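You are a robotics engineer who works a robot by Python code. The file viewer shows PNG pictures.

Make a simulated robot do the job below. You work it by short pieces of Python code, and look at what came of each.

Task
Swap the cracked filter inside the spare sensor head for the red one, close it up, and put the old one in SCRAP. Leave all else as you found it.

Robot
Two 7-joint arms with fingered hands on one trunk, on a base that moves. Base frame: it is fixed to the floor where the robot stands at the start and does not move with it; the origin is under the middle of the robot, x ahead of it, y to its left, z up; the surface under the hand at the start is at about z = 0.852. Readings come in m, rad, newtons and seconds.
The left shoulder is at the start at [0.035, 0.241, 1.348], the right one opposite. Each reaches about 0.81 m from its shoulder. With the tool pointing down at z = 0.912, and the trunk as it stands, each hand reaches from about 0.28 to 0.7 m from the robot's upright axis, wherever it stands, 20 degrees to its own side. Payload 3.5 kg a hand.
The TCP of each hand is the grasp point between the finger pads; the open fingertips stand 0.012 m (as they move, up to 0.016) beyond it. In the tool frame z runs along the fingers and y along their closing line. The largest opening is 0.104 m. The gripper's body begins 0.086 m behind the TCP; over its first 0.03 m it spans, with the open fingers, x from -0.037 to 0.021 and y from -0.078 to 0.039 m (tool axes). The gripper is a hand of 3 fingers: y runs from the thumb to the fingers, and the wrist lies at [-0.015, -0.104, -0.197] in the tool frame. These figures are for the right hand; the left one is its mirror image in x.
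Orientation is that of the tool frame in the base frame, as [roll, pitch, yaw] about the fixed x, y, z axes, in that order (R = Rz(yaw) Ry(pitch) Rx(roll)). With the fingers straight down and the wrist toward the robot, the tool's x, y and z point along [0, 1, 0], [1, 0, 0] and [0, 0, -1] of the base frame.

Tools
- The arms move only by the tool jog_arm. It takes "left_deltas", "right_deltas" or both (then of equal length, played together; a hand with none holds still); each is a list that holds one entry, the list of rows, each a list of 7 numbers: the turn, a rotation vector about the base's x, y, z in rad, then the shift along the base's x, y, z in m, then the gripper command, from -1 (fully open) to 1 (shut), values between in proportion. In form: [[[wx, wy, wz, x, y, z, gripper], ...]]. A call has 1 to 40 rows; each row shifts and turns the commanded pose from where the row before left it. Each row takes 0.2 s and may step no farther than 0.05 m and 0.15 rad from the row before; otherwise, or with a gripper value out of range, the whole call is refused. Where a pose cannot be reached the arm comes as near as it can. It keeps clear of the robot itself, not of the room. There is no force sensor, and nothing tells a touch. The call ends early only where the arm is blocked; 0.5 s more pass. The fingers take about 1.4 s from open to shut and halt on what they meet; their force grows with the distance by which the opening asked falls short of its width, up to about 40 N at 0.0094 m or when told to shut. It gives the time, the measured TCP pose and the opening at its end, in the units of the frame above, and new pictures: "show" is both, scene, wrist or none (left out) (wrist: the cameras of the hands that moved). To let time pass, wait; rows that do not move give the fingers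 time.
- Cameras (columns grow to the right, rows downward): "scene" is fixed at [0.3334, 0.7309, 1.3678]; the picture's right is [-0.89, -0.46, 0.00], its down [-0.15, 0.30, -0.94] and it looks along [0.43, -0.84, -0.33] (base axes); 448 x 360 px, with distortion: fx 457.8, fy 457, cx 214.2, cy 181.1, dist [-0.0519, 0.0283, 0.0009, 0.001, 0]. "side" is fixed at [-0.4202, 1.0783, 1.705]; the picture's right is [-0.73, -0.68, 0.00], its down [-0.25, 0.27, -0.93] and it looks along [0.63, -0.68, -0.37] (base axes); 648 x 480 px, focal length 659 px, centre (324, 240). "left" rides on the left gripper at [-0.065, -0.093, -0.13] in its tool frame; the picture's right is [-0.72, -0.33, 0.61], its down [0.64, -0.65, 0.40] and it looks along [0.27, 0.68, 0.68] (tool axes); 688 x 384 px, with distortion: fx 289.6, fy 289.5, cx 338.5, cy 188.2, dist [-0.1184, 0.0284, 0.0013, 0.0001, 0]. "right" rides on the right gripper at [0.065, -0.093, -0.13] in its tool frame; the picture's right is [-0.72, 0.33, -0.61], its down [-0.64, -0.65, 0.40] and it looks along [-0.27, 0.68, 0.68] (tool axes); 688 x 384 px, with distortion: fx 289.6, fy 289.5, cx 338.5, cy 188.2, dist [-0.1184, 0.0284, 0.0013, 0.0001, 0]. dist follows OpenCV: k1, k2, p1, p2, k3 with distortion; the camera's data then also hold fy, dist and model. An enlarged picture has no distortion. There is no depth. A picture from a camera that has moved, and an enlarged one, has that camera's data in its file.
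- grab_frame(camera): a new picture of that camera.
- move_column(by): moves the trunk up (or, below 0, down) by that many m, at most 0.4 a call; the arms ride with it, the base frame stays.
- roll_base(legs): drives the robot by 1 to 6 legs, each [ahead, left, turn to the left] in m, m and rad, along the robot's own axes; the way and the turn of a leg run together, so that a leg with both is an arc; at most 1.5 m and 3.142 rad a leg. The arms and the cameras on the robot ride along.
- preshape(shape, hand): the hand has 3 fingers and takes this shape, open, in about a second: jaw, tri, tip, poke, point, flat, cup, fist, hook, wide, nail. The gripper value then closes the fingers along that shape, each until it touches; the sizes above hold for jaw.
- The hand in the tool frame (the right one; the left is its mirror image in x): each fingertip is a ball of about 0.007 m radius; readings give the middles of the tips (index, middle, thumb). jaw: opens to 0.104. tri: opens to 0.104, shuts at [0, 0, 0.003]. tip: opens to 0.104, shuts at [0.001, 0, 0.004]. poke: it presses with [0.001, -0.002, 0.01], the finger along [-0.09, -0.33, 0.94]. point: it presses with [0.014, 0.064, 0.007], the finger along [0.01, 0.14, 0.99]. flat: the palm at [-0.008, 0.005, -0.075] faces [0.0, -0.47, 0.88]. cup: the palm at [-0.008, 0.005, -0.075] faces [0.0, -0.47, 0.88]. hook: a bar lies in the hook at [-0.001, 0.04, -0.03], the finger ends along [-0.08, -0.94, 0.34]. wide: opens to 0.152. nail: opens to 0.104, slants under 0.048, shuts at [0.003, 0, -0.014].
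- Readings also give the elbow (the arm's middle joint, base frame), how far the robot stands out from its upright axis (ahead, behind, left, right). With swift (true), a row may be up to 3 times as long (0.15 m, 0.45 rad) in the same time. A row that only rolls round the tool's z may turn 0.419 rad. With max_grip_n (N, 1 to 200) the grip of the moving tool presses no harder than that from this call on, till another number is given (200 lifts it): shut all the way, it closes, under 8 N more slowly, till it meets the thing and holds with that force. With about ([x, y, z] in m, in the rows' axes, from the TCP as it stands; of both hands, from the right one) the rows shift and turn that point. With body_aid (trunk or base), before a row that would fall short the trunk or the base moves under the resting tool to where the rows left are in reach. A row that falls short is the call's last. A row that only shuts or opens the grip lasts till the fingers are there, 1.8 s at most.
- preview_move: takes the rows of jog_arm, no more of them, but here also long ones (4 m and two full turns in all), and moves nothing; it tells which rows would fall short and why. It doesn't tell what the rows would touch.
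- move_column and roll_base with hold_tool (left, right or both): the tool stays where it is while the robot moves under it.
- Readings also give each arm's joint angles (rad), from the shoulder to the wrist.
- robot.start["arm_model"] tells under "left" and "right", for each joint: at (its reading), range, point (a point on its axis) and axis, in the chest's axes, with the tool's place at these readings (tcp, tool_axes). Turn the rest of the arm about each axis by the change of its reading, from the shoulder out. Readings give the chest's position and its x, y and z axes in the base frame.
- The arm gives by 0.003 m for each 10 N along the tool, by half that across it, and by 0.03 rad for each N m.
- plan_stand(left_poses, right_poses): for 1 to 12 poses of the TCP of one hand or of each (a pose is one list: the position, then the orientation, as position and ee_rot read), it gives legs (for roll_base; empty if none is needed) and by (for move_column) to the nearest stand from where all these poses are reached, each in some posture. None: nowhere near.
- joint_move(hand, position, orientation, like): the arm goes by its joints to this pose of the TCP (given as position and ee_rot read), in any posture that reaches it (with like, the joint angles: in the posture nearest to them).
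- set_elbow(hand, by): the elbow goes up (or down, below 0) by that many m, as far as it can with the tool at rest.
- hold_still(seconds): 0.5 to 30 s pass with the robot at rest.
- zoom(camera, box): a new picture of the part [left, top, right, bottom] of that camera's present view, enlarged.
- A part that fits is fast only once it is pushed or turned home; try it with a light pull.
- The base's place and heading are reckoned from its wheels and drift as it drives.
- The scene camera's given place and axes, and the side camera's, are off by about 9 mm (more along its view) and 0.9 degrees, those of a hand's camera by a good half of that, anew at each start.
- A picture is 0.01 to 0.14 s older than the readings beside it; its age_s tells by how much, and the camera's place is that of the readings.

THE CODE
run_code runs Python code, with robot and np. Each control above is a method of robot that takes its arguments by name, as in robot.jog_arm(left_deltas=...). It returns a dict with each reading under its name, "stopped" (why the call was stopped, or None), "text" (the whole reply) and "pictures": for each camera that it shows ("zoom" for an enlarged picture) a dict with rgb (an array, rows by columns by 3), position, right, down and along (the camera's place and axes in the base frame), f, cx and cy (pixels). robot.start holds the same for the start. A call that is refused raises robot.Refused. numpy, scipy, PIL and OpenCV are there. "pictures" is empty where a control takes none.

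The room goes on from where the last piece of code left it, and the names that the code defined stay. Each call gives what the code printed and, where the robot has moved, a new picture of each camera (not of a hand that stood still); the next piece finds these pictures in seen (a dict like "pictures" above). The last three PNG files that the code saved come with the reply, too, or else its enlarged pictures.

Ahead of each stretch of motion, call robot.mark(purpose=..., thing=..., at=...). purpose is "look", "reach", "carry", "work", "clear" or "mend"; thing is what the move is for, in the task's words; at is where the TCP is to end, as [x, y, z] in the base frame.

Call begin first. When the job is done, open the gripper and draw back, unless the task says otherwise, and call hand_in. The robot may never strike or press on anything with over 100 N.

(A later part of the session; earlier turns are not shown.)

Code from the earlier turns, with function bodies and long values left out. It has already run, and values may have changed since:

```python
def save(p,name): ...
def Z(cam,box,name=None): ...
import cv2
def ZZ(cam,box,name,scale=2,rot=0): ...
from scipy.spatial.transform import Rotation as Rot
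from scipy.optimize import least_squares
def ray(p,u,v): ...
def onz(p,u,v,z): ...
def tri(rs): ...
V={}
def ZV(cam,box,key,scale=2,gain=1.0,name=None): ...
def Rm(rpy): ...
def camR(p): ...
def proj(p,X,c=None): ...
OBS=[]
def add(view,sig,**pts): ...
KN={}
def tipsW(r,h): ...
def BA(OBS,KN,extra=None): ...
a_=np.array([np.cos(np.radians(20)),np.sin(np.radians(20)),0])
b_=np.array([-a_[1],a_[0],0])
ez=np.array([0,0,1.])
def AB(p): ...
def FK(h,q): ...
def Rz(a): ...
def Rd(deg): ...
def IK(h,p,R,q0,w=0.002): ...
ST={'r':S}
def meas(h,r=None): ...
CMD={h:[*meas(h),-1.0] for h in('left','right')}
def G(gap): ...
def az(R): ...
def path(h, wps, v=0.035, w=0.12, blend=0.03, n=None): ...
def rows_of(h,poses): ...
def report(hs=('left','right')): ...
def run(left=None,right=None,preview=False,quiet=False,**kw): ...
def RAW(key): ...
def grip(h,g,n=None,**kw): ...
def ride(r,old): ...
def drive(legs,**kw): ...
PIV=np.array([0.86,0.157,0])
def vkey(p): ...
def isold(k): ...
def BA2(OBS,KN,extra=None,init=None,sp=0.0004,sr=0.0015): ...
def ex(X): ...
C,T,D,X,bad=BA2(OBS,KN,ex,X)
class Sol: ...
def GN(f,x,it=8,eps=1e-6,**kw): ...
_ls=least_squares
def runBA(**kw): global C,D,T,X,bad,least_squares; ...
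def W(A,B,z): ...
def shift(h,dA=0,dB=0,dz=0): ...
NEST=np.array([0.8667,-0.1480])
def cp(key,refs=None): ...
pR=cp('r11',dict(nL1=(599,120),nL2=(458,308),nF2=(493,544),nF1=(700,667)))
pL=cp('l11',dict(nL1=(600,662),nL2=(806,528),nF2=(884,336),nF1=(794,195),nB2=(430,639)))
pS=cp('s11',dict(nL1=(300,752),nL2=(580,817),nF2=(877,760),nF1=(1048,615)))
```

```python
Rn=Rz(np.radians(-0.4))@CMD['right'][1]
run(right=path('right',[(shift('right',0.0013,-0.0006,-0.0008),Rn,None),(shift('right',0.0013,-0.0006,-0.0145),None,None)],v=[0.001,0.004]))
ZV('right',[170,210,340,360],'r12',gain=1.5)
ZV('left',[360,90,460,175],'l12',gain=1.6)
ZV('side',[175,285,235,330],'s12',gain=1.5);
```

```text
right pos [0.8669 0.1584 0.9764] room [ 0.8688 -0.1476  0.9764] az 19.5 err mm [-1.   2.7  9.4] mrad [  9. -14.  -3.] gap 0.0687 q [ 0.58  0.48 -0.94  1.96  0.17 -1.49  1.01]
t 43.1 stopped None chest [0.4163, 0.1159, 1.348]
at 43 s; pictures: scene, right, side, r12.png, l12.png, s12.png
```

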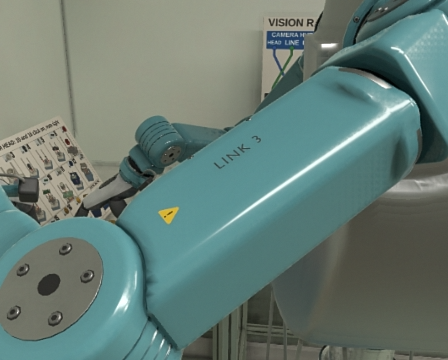

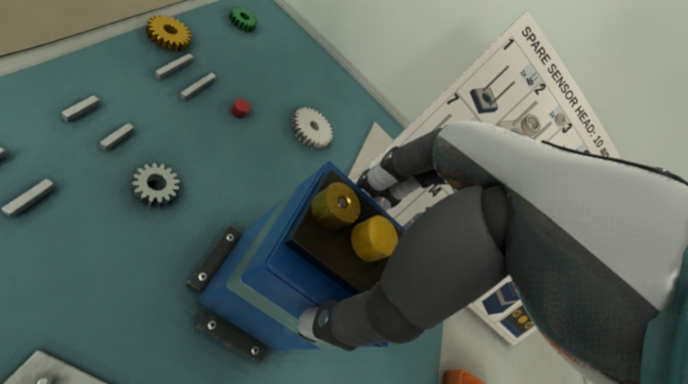

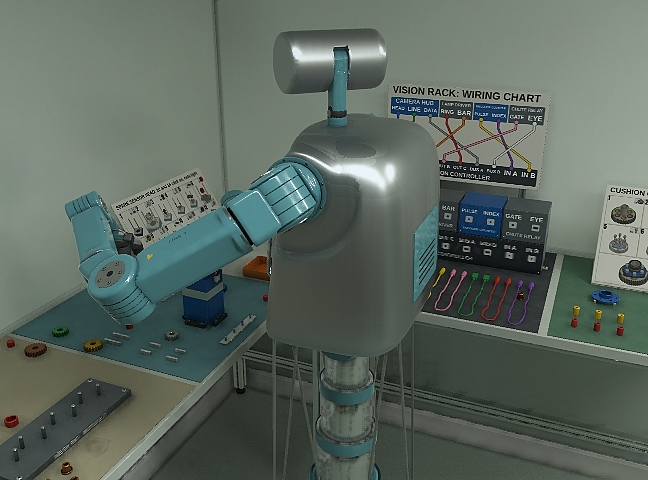

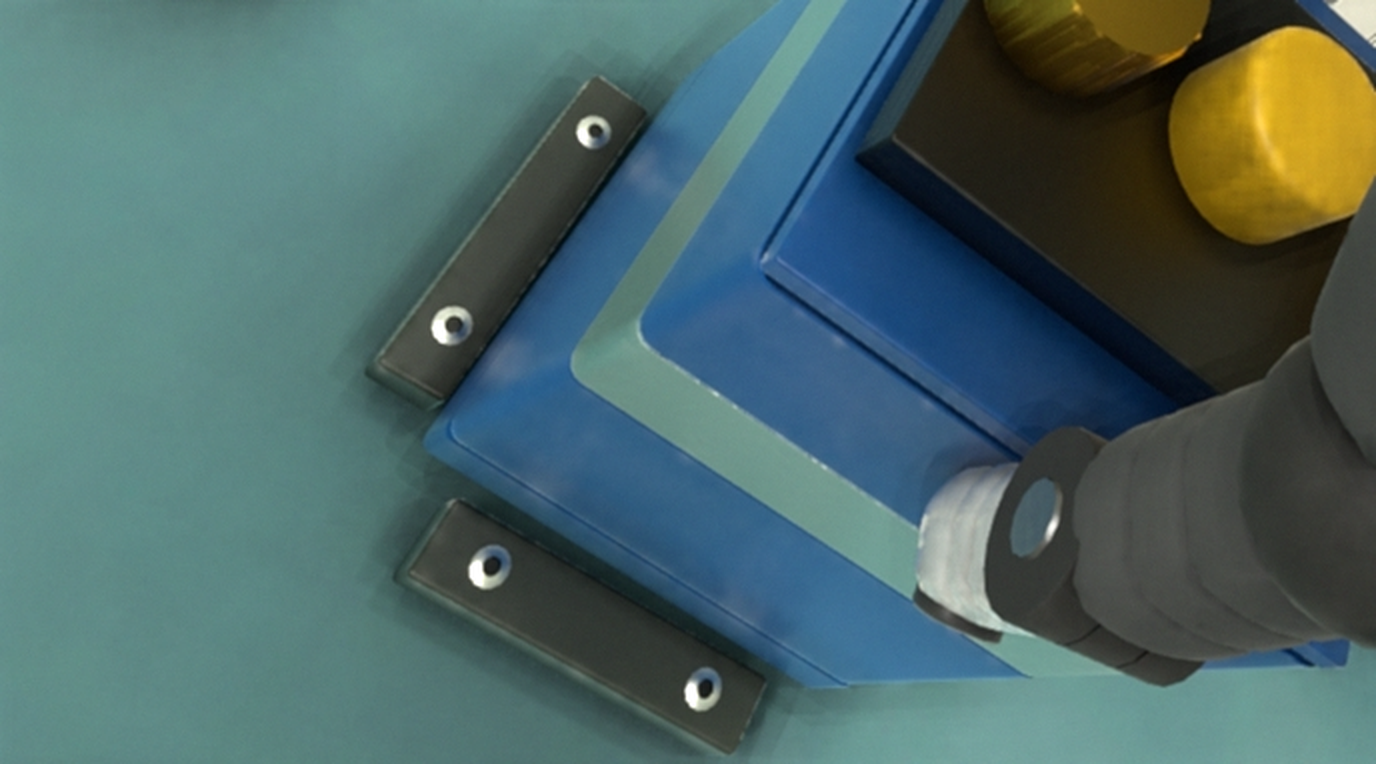

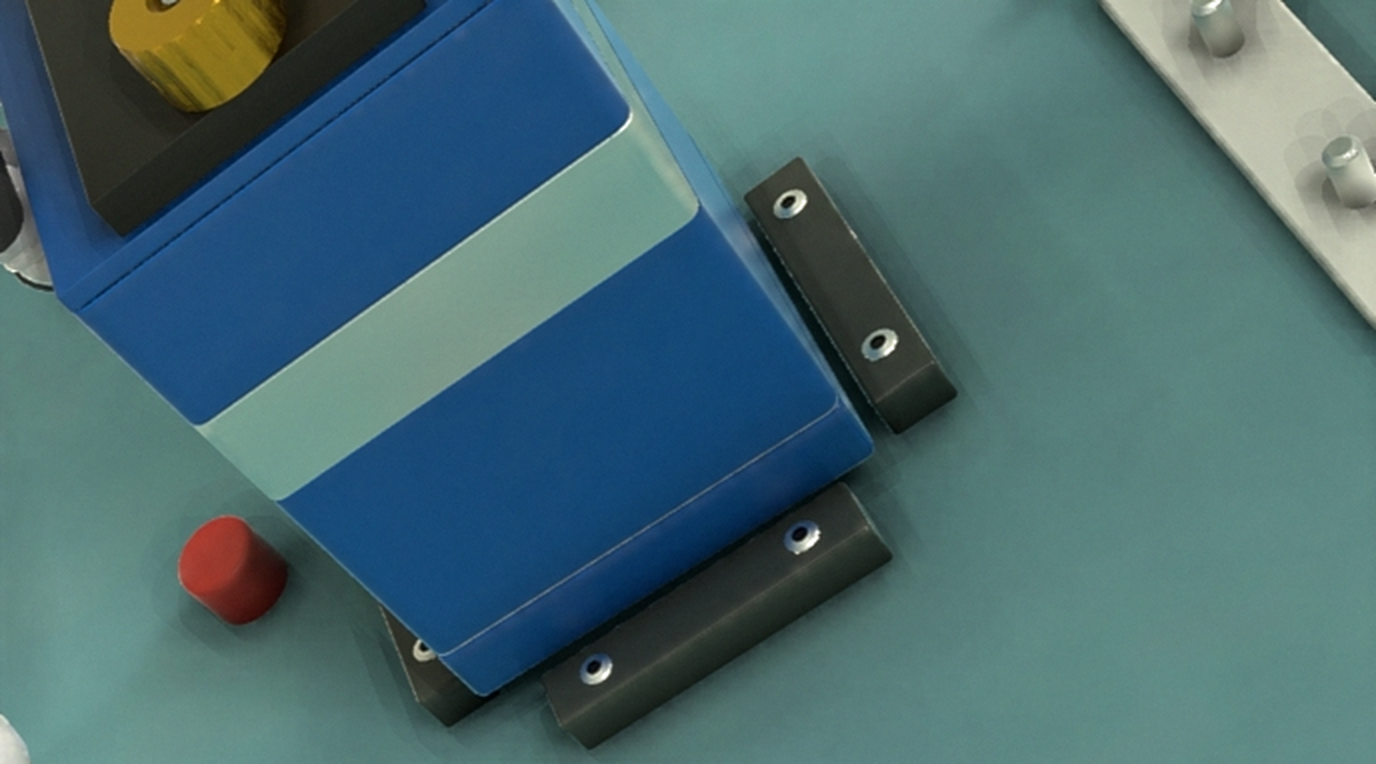

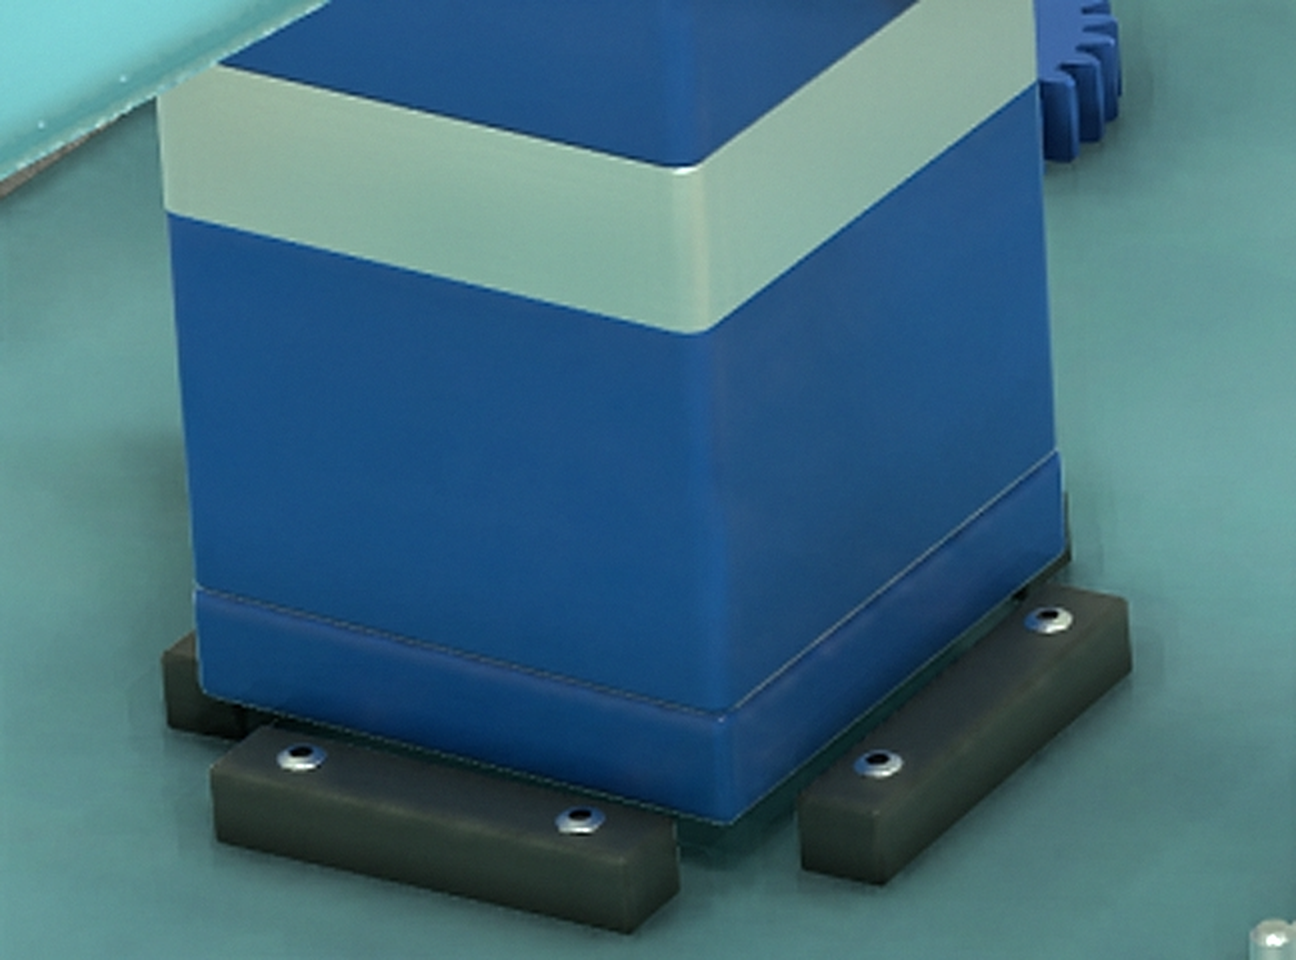

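```python
pR=cp('r12',dict(nL1=(594,131),nL2=(452,325),nF2=(490,566),nF1=(704,688)))
pL=cp('l12',dict(nL1=(595,667),nL2=(801,535),nF2=(879,343),nF1=(789,202)))
pS=cp('s12',dict(nL1=(300,752),nL2=(580,817),nF2=(877,760),nF1=(1048,615)))
for z in (0.862,0.863,0.864,0.865):
    print('z',z)
    print(' left edge: R',AB(onz(pR,560,240,z)),'L',AB(onz(pL,600,622,z)),AB(onz(pL,800,503,z)),'S',AB(onz(pS,300,720,z)),AB(onz(pS,650,805,z)))
    print(' front edge: R',AB(onz(pR,500,500,z)),AB(onz(pR,740,643,z)),'L',AB(onz(pL,858,420,z)),'S',AB(onz(pS,850,725,z)),AB(onz(pS,1040,573,z)))
    print(' back corner L',AB(onz(pL,484,696,z)),AB(onz(pS,201,696,z)),' right corner S',AB(onz(pS,1066,552,z)),'R',AB(onz(pR,812,688,z)))
for z in (0.862,0.863):
    print('bars',z,AB(onz(pR,457,499,z)),AB(onz(pR,766,678,z)),AB(onz(pR,646,113,z)),AB(onz(pL,842,482,z)),AB(onz(pL,541,680,z)),AB(onz(pL,415,693,z)),AB(onz(pL,745,196,z)),AB(onz(pL,876,403,z)))
```

```text
r12 refit [-0.001   0.0005 -0.0002  0.0002  0.0005  0.0001] 1.0
l12 refit [-0.0008  0.0007  0.0003  0.0002  0.0002 -0.    ] 0.5
s12 refit [-0.0001 -0.     -0.0001  0.      0.      0.    ] 0.4
z 0.862
 left edge: R [ 0.8683 -0.1084  0.862 ] L [ 0.8831 -0.112   0.862 ] [ 0.8446 -0.11    0.862 ] S [ 0.8939 -0.1125  0.862 ] [ 0.8427 -0.1112  0.862 ]
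 front edge: R [ 0.8295 -0.1243  0.862 ] [ 0.8295 -0.1716  0.862 ] L [ 0.83   -0.1184  0.862 ] S [ 0.8309 -0.1379  0.862 ] [ 0.8297 -0.181   0.862 ]
 back corner L [ 0.9072 -0.1123  0.862 ] [ 0.9086 -0.1128  0.862 ]  right corner S [ 0.8295 -0.1871  0.862 ] R [ 0.8292 -0.1871  0.862 ]
z 0.863
 left edge: R [ 0.8679 -0.1083  0.863 ] L [ 0.8829 -0.1111  0.863 ] [ 0.8445 -0.1091  0.863 ] S [ 0.8928 -0.111   0.863 ] [ 0.8417 -0.1097  0.863 ]
 front edge: R [ 0.8292 -0.1241  0.863 ] [ 0.8293 -0.1712  0.863 ] L [ 0.83   -0.1175  0.863 ] S [ 0.8299 -0.1364  0.863 ] [ 0.8287 -0.1794  0.863 ]
 back corner L [ 0.9069 -0.1114  0.863 ] [ 0.9075 -0.1113  0.863 ]  right corner S [ 0.8285 -0.1855  0.863 ] R [ 0.829  -0.1866  0.863 ]
z 0.864
 left edge: R [ 0.8675 -0.1082  0.864 ] L [ 0.8827 -0.1103  0.864 ] [ 0.8444 -0.1083  0.864 ] S [ 0.8917 -0.1095  0.864 ] [ 0.8406 -0.1082  0.864 ]
 front edge: R [ 0.829  -0.1239  0.864 ] [ 0.829  -0.1708  0.864 ] L [ 0.8299 -0.1166  0.864 ] S [ 0.8288 -0.1348  0.864 ] [ 0.8277 -0.1779  0.864 ]
 back corner L [ 0.9067 -0.1106  0.864 ] [ 0.9063 -0.1098  0.864 ]  right corner S [ 0.8275 -0.1839  0.864 ] R [ 0.8288 -0.1862  0.864 ]
z 0.865
 left edge: R [ 0.8671 -0.108   0.865 ] L [ 0.8825 -0.1094  0.865 ] [ 0.8443 -0.1074  0.865 ] S [ 0.8906 -0.108   0.865 ] [ 0.8396 -0.1066  0.865 ]
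 front edge: R [ 0.8288 -0.1237  0.865 ] [ 0.8288 -0.1704  0.865 ] L [ 0.8299 -0.1157  0.865 ] S [ 0.8278 -0.1333  0.865 ] [ 0.8266 -0.1763  0.865 ]
 back corner L [ 0.9064 -0.1097  0.865 ] [ 0.9052 -0.1083  0.865 ]  right corner S [ 0.8265 -0.1823  0.865 ] R [ 0.8285 -0.1857  0.865 ]
bars 0.862 [ 0.8266 -0.1186  0.862 ] [ 0.827  -0.1786  0.862 ] [ 0.8968 -0.1078  0.862 ] [ 0.8372 -0.1089  0.862 ] [ 0.8967 -0.1082  0.862 ] [ 0.9189 -0.1219  0.862 ] [ 0.8266 -0.1785  0.862 ] [ 0.8263 -0.1193  0.862 ]
bars 0.863 [ 0.8264 -0.1184  0.863 ] [ 0.8268 -0.1782  0.863 ] [ 0.8963 -0.1077  0.863 ] [ 0.8371 -0.108   0.863 ] [ 0.8965 -0.1074  0.863 ] [ 0.9185 -0.121   0.863 ] [ 0.8266 -0.1775  0.863 ] [ 0.8262 -0.1184  0.863 ]
at 43 s; pictures: none, as the robot has not moved
```

```python
robot.mark(purpose='mend',thing='spare sensor head',at=[0.865,0.157,0.968])
run(right=path('right',[(shift('right',-0.0006,-0.0003,0.0095),None,None),(shift('right',-0.002,-0.0008,0.009),None,None),(shift('right',-0.002,-0.0008,0.006),None,None)],v=[0.005,0.001,0.002]))
ZV('left',[360,90,460,175],'l12',gain=1.6)
ZV('side',[175,285,235,330],'s12',gain=1.5);
```

```text
right pos [0.864  0.1554 0.9776] room [ 0.865  -0.1495  0.9776] az 19.7 err mm [-2.3  1.1  4.6] mrad [  5. -13.   0.] gap 0.0697 q [ 0.58  0.48 -0.94  1.97  0.17 -1.5   1.  ]
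t 44.6 stopped None chest [0.4168, 0.1167, 1.3488]
at 45 s; pictures: scene, side, l12.png, s12.png
```

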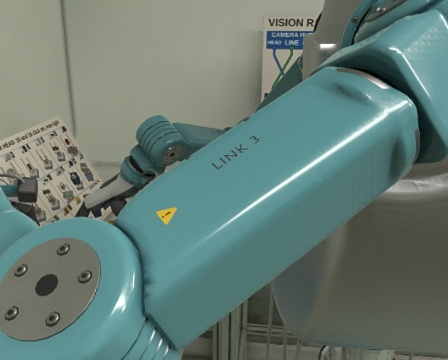

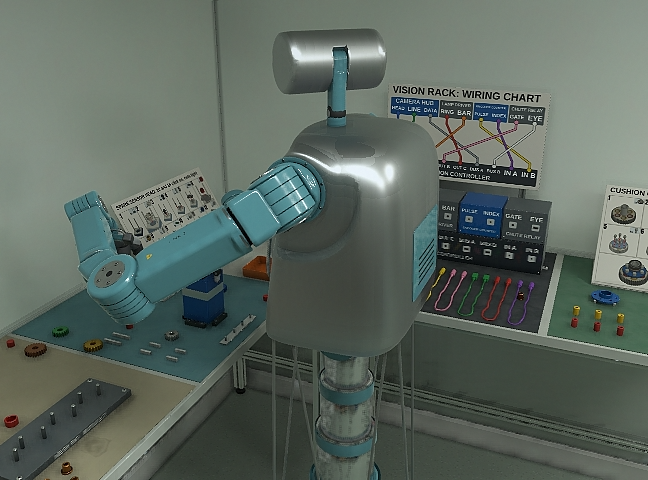

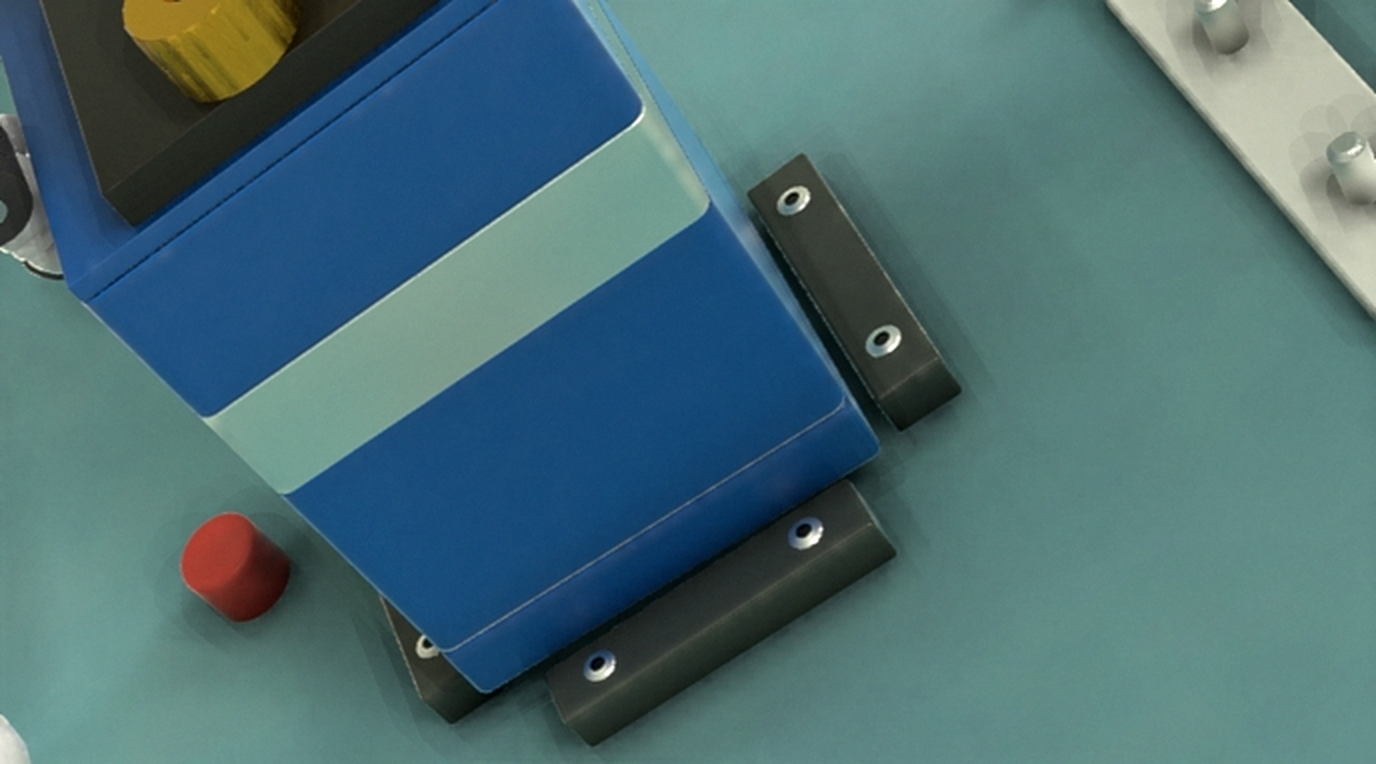

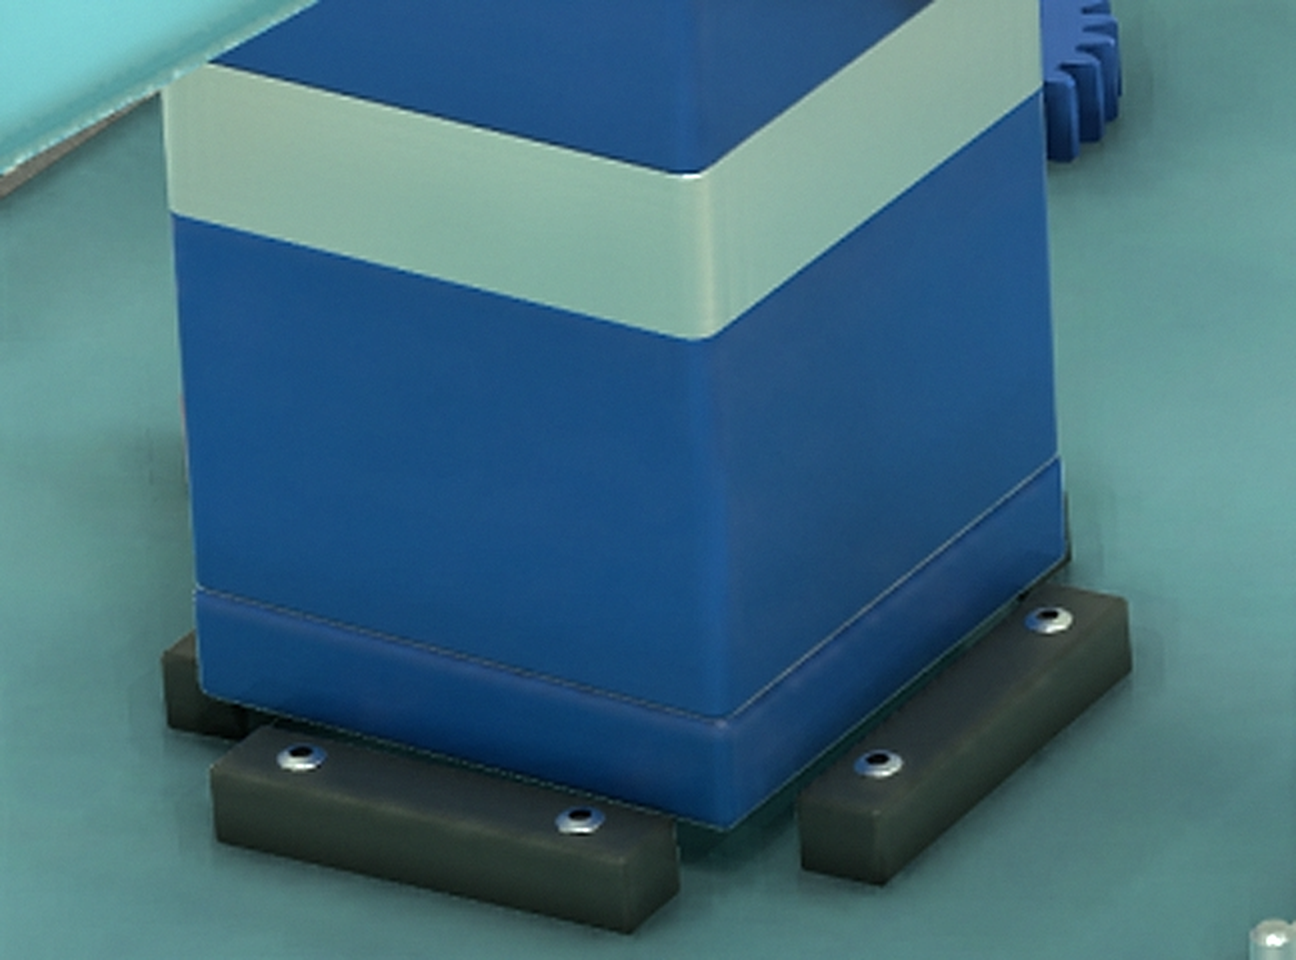

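```python
run(right=path('right',[(shift('right',0.0005,0,0.0078),None,None)],v=0.004))
ZV('right',[170,210,340,360],'r12',gain=1.5)
ZV('left',[360,90,460,175],'l12',gain=1.6)
ZV('side',[175,285,235,330],'s12',gain=1.5);
```

```text
right pos [0.8652 0.1565 0.9805] room [ 0.8665 -0.1489  0.9805] az 19.5 err mm [-1.6  2.  -0.3] mrad [-2. -1. -2.] gap 0.0722 q [ 0.58  0.48 -0.93  1.97  0.19 -1.52  1.  ]
t 46.0 stopped None chest [0.4162, 0.1173, 1.3482]
at 46 s; pictures: scene, side, r12.png, l12.png, s12.png
```

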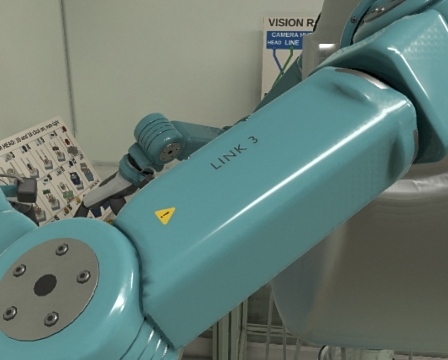

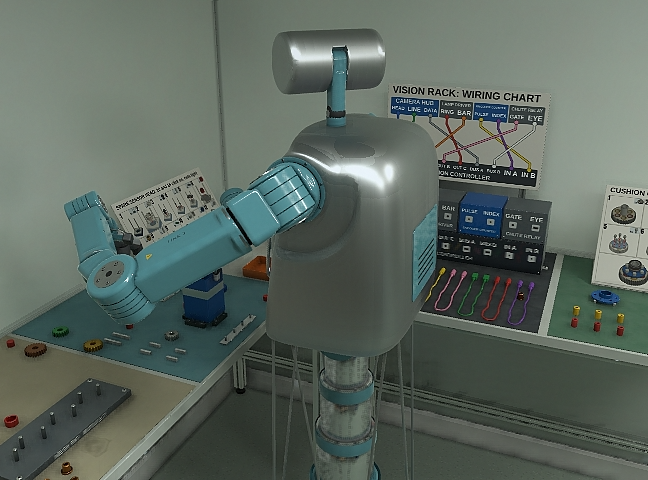

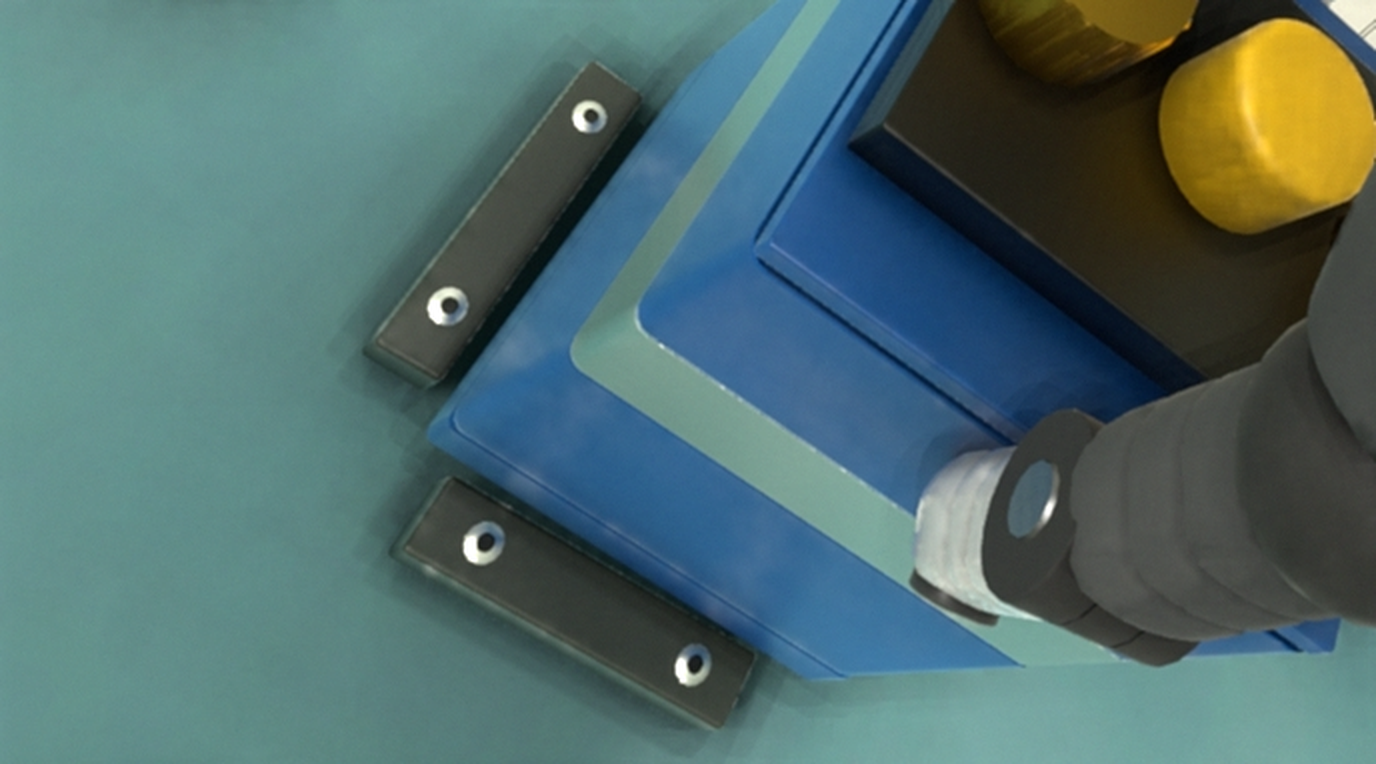

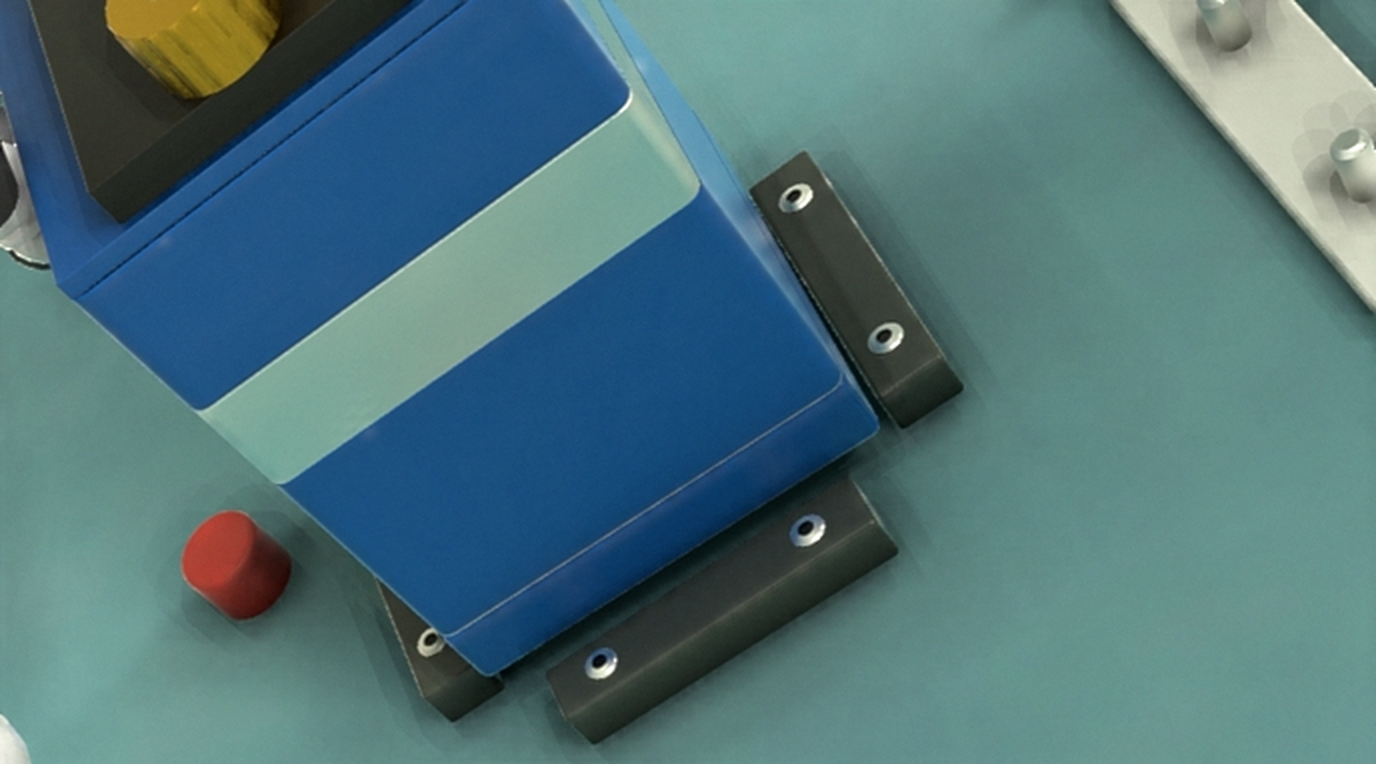

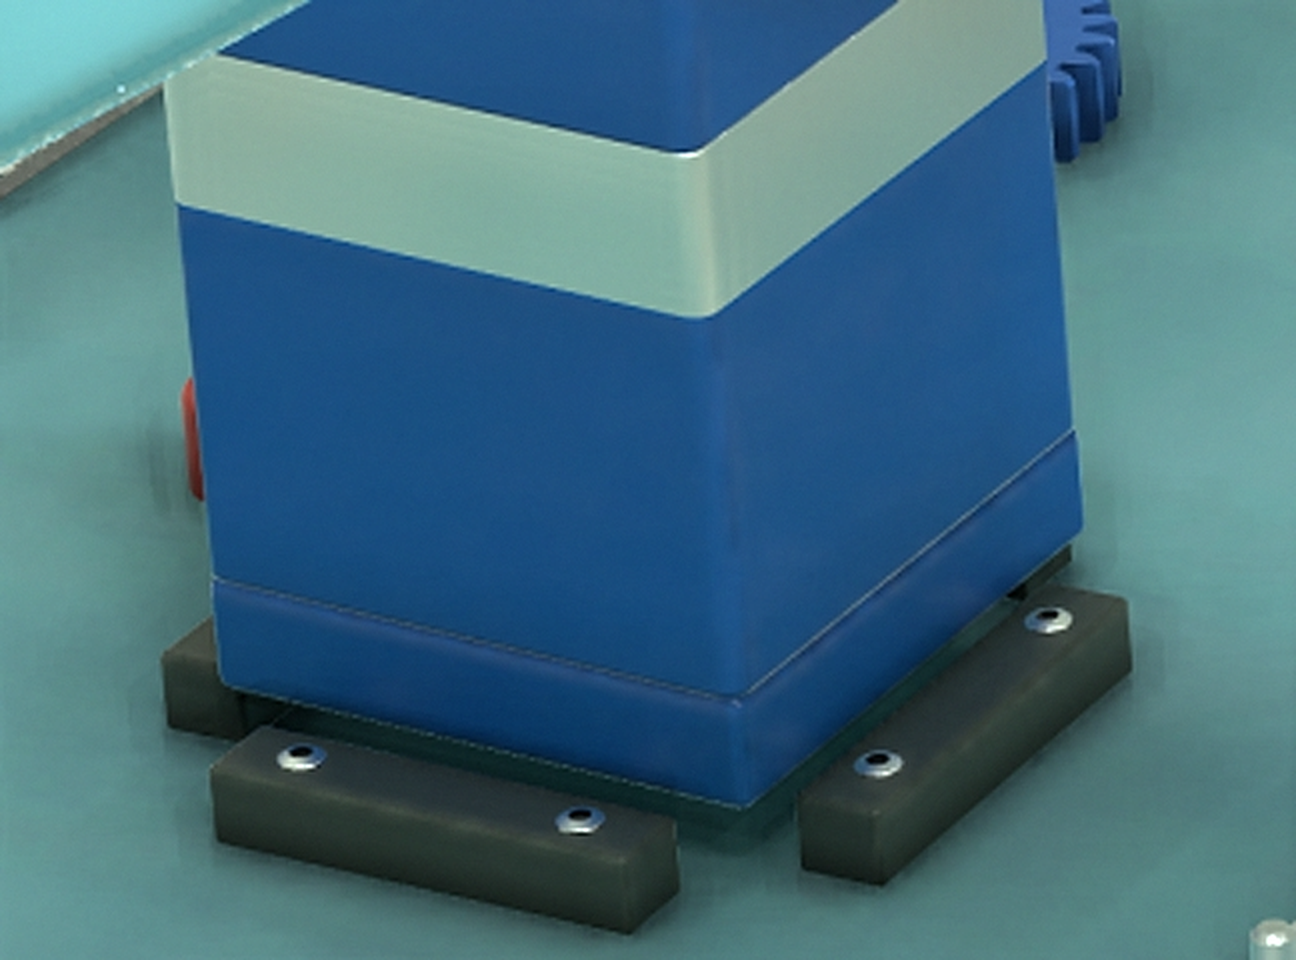

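```python
pR=cp('r12',dict(nL1=(590,116),nL2=(448,305),nF2=(484,542),nF1=(693,664)))
pL=cp('l12',dict(nL1=(600,662),nL2=(807,528),nF2=(885,336),nF1=(795,195),nB2=(430,639)))
pS=cp('s12',dict(nL1=(300,752),nL2=(580,817),nF2=(877,760),nF1=(1048,615)))
def edge_pts(p,P0,P1,n=12,rad=9,t0=.12,t1=.88,fn=None):
    im=cv2.GaussianBlur(p['rgb'].astype(np.float32),(0,0),1.2)
    a,b=proj(p,P0),proj(p,P1); d=(b-a)/np.linalg.norm(b-a); nn=np.array([-d[1],d[0]]); out=[]
    for t in np.linspace(t0,t1,n):
        c=proj(p,P0+(P1-P0)*t); s=np.arange(-rad,rad+.01,.5)
        prof=0
        for e in(-4,-2,0,2,4):
            xy=(c+e*d+s[:,None]*nn-.5).astype(np.float32)
            prof=prof+cv2.remap(im,xy[None,:,0],xy[None,:,1],cv2.INTER_LINEAR)[0]/5
        g=np.linalg.norm(np.gradient(prof,axis=0),axis=1) if fn is None else np.abs(np.gradient(fn(prof)))
        if 0<c[0]<im.shape[1] and 0<c[1]<im.shape[0]: out.append(c+s[g.argmax()]*nn)
    return np.array(out)
def linedist(p,P0,P1,uv):
    a,b=proj(p,P0),proj(p,P1); d=(b-a)/np.linalg.norm(b-a); return (uv-a)@np.array([-d[1],d[0]])
def basebox(x):
    A,B,z,rx,ry,rz,w=x; Q=Rz(np.radians(20))@Rot.from_rotvec([rx,ry,rz]).as_matrix(); o=W(A,B,z)
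    return {k:o+Q@np.array([sa*w/2,sb*w/2,0]) for k,(sa,sb) in dict(FL=(-1,1),FR=(-1,-1),BL=(1,1),BR=(1,-1)).items()}
blue=lambda pr:pr[:,2]-pr[:,1]
x=np.array([0.8665,-0.149,0.8662,0,0,0,0.0775])
E=[(pR,'FL','BL',.1,.7),(pR,'FL','FR',.1,.9),(pL,'FL','BL',.1,.9),(pS,'FL','BL',.1,.9),(pS,'FL','FR',.1,.9),(pL,'FL','FR',.05,.4)]
for it in range(2):
    bx=basebox(x); pts=[edge_pts(p,bx[a],bx[b],rad=14,t0=u,t1=v,fn=blue) for p,a,b,u,v in E]
    cs=[(pL,'BL',(490,677)),(pS,'BL',(219,686)),(pS,'FR',(1083,533)),(pR,'FR',(808,680))]
    def f(x):
        bx=basebox(x); return np.concatenate([linedist(p,bx[a],bx[b],q)/2 for (p,a,b,u,v),q in zip(E,pts)]+[(proj(p,bx[k])-uv)/3 for p,k,uv in cs])
    s=GN(f,x); x=s.x; print(x,np.sqrt(np.mean(s.fun**2)), s.fun[-8:])
print({k:AB(v) for k,v in basebox(x).items()})
```

```text
r12 refit [-0.0013 -0.0005 -0.0005 -0.0002  0.0006 -0.    ] 1.3
l12 refit [ 0.0004  0.0008  0.      0.0002 -0.0001 -0.    ] 0.6
s12 refit [-0.0001 -0.     -0.0001  0.      0.      0.    ] 0.4
[ 0.8661 -0.1497  0.8652 -0.0037  0.0022 -0.0203  0.0767] 0.710717256474264 [-0.1873 -0.0016 -0.1753 -1.2945  0.0113 -0.7414 -1.1402 -0.5366]
[ 0.8661 -0.1497  0.8652 -0.002   0.0023 -0.0196  0.0768] 0.6518220524391726 [-0.1878  0.046  -0.2933 -1.3364 -0.0456 -0.6057 -1.1686 -0.5947]
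{'FL': array([ 0.8285, -0.1106,  0.8652]), 'FR': array([ 0.827 , -0.1873,  0.8654]), 'BL': array([ 0.9052, -0.1121,  0.8651]), 'BR': array([ 0.9037, -0.1888,  0.8652])}
at 46 s; pictures: none, as the robot has not moved
```

```python
Rn=Rz(np.radians(1.1))@CMD['right'][1]
run(right=path('right',[(shift('right',0.0003,0.0017,0),Rn,None),(shift('right',0.0003,0.0017,-0.0055),None,None)],v=[0.001,0.003]))
e=meas('right')[0][2]-CMD['right'][0][2]
if e<0.0012:
    run(right=path('right',[(shift('right',0,0,-0.0078),None,None)],v=0.004))
ZV('right',[170,210,340,360],'r12',gain=1.5)
ZV('left',[360,90,460,175],'l12',gain=1.6)
ZV('side',[175,285,235,330],'s12',gain=1.5);
```

```text
right pos [0.8645 0.1591 0.9747] room [ 0.8668 -0.1462  0.9747] az 20.6 err mm [-2.   2.9 -0.6] mrad [-0.  4. -3.] gap 0.0722 q [ 0.58  0.48 -0.94  1.95  0.19 -1.5   0.99]
t 48.0 stopped None chest [0.4161, 0.1174, 1.3482]
right pos [0.8656 0.1585 0.9682] room [ 0.8676 -0.1471  0.9682] az 20.6 err mm [-0.9  2.3  0.7] mrad [ 0.  2. -3.] gap 0.0722 q [ 0.57  0.48 -0.94  1.94  0.18 -1.48  0.99]
t 49.2 stopped None chest [0.4159, 0.1172, 1.3482]
at 49 s; pictures: scene, right, side, r12.png, l12.png, s12.png
```

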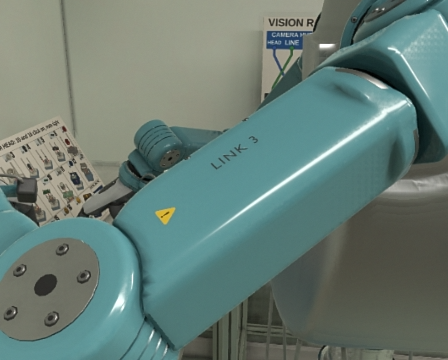

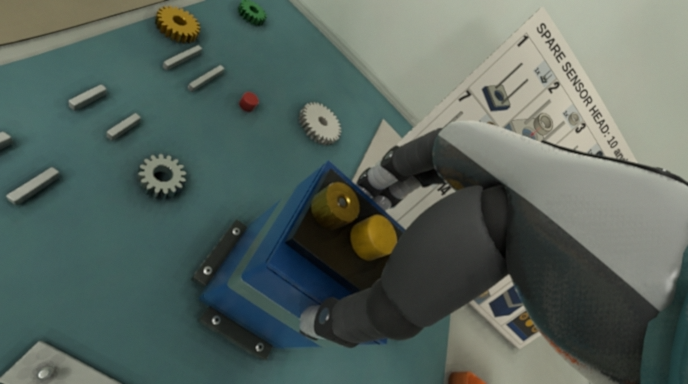

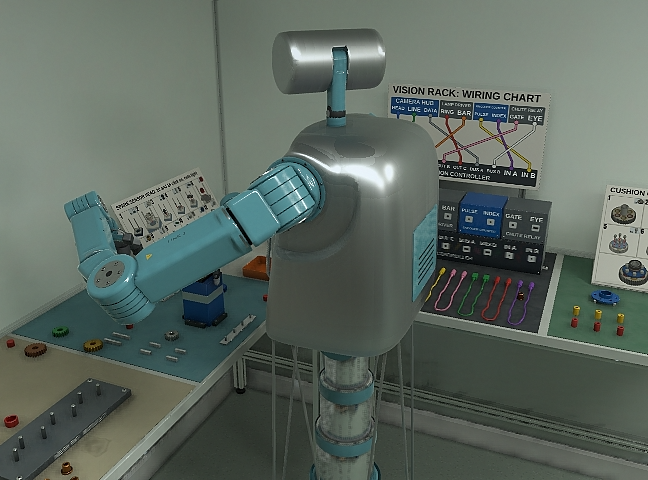

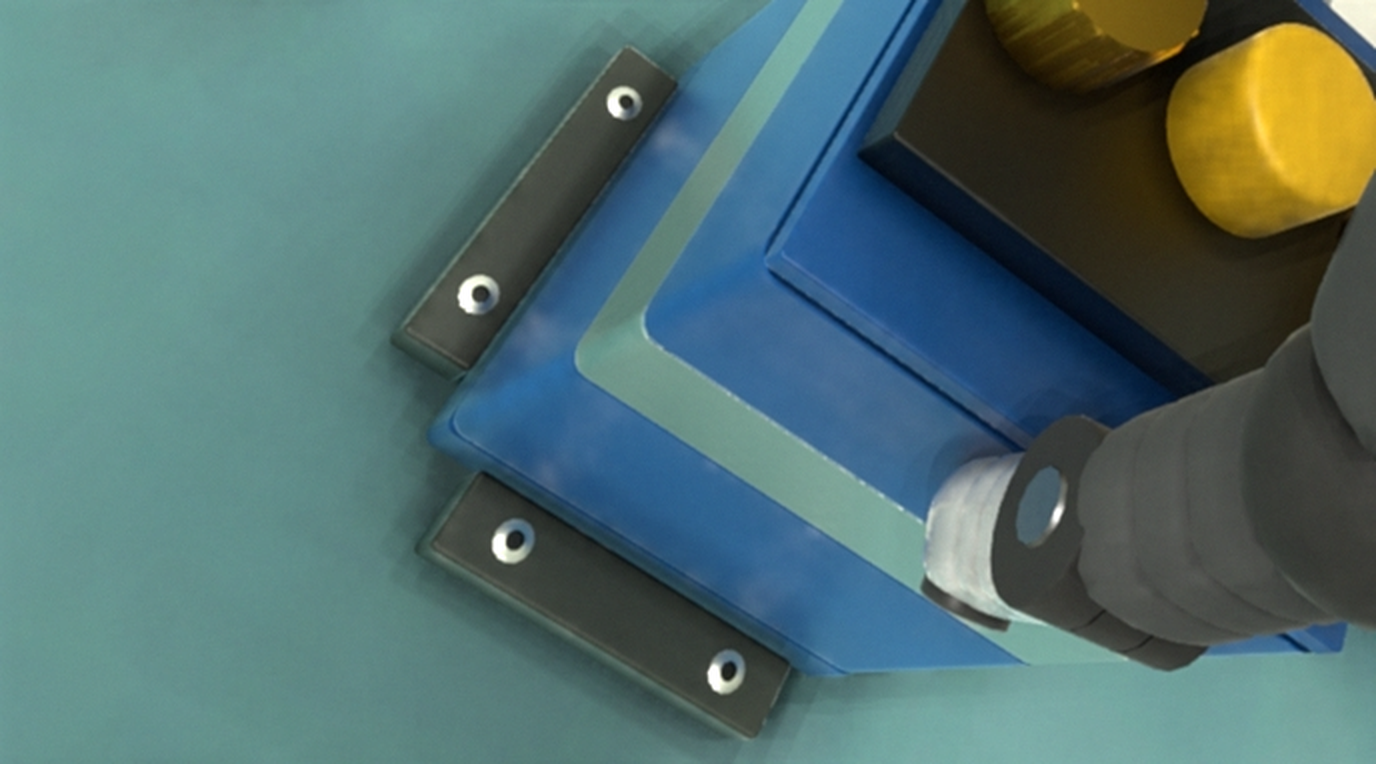

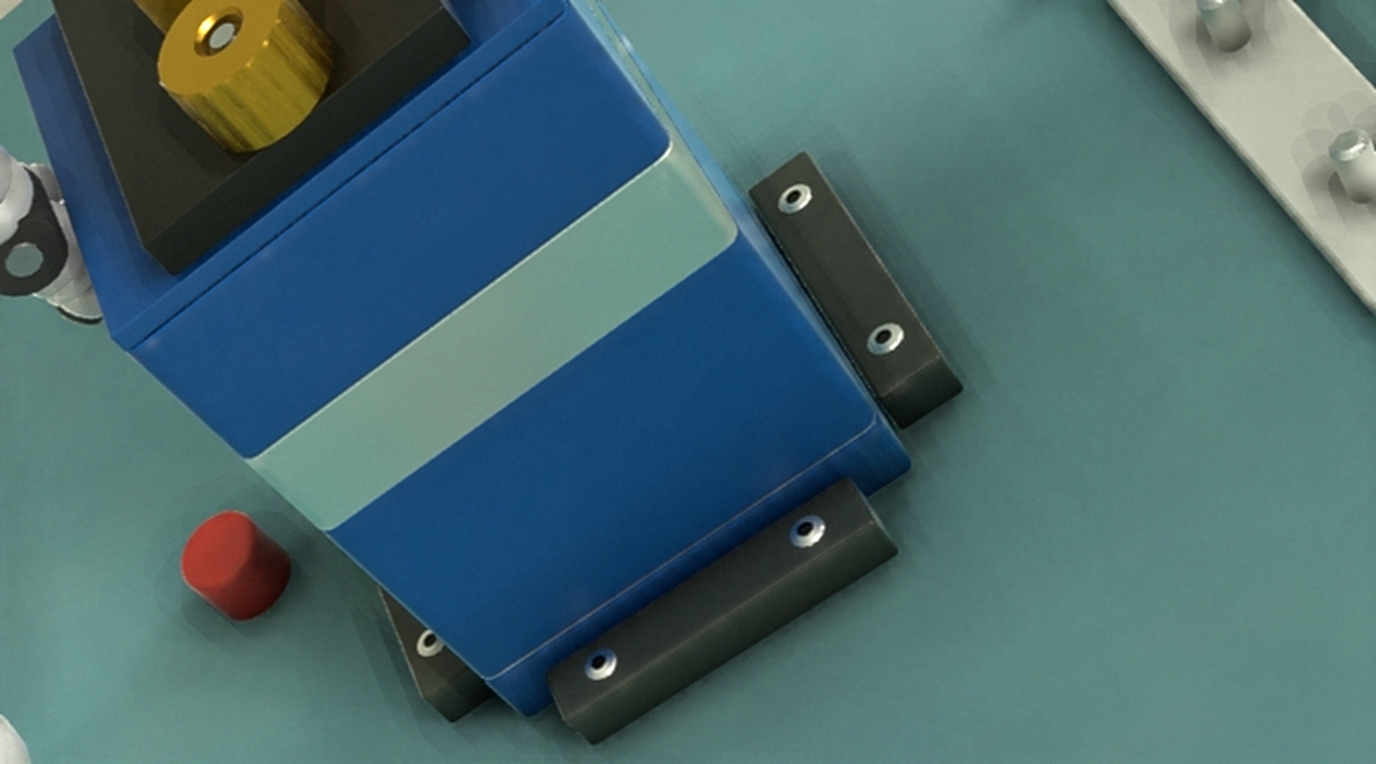

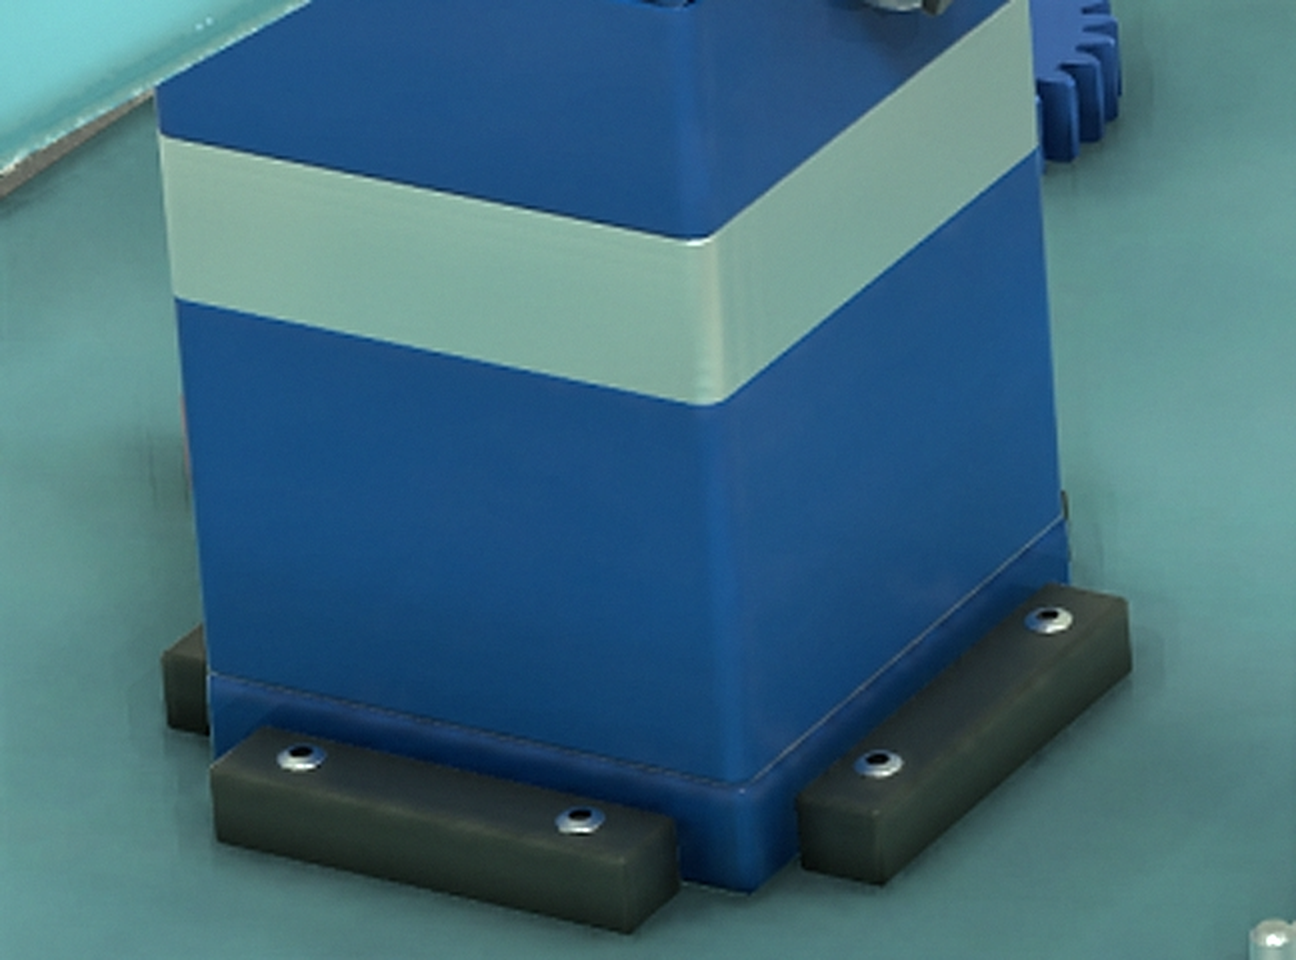

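```python
NESTGRAB=(meas('right'),[x.copy() if hasattr(x,'copy') else x for x in CMD['right']])
robot.mark(purpose='reach',thing='left thumb nut',at=list(W(0.867,-0.120,0.999)))
def preshape(h,s):
    r=robot.preshape(shape=s,hand=h); ST['r']=r; CMD[h][2]=-1.0; print(r[h+'_fingertips'],r[h+'_finger_gap']); return r
preshape('right','tip')
run(right=path('right',[(shift('right',0,0,0.035),None,None),(shift('right',0,0.0275,0.048),Rd(-25),G(0.05))],v=0.02))
print(ST['r']['right_fingertips'])
ZV('right',[200,170,400,340],'r13',gain=1.3)
ZV('left',[310,30,420,130],'l13',gain=1.5)
```

```text
[[0.0015, 0.0584, 0.0029], [-0.0097, -0.0011, -0.042], [0.0008, -0.0622, 0.0011]] 0.1032
right pos [0.8553 0.1834 1.0153] room [ 0.8664 -0.1202  1.0153] az -25.0 err mm [-1.8  1.4 -0.2] mrad [-4. -4.  1.] gap 0.0454 q [ 0.48 -0.09 -0.67  1.75 -0.5  -2.01  1.2 ]
t 52.9 stopped None chest [0.4173, 0.1173, 1.3493]
[[0.0012, 0.0299, 0.0041], [-0.0096, -0.0041, -0.0482], [0.0004, -0.0305, 0.0024]]
at 53 s; pictures: scene, right, side, r13.png, l13.png
```

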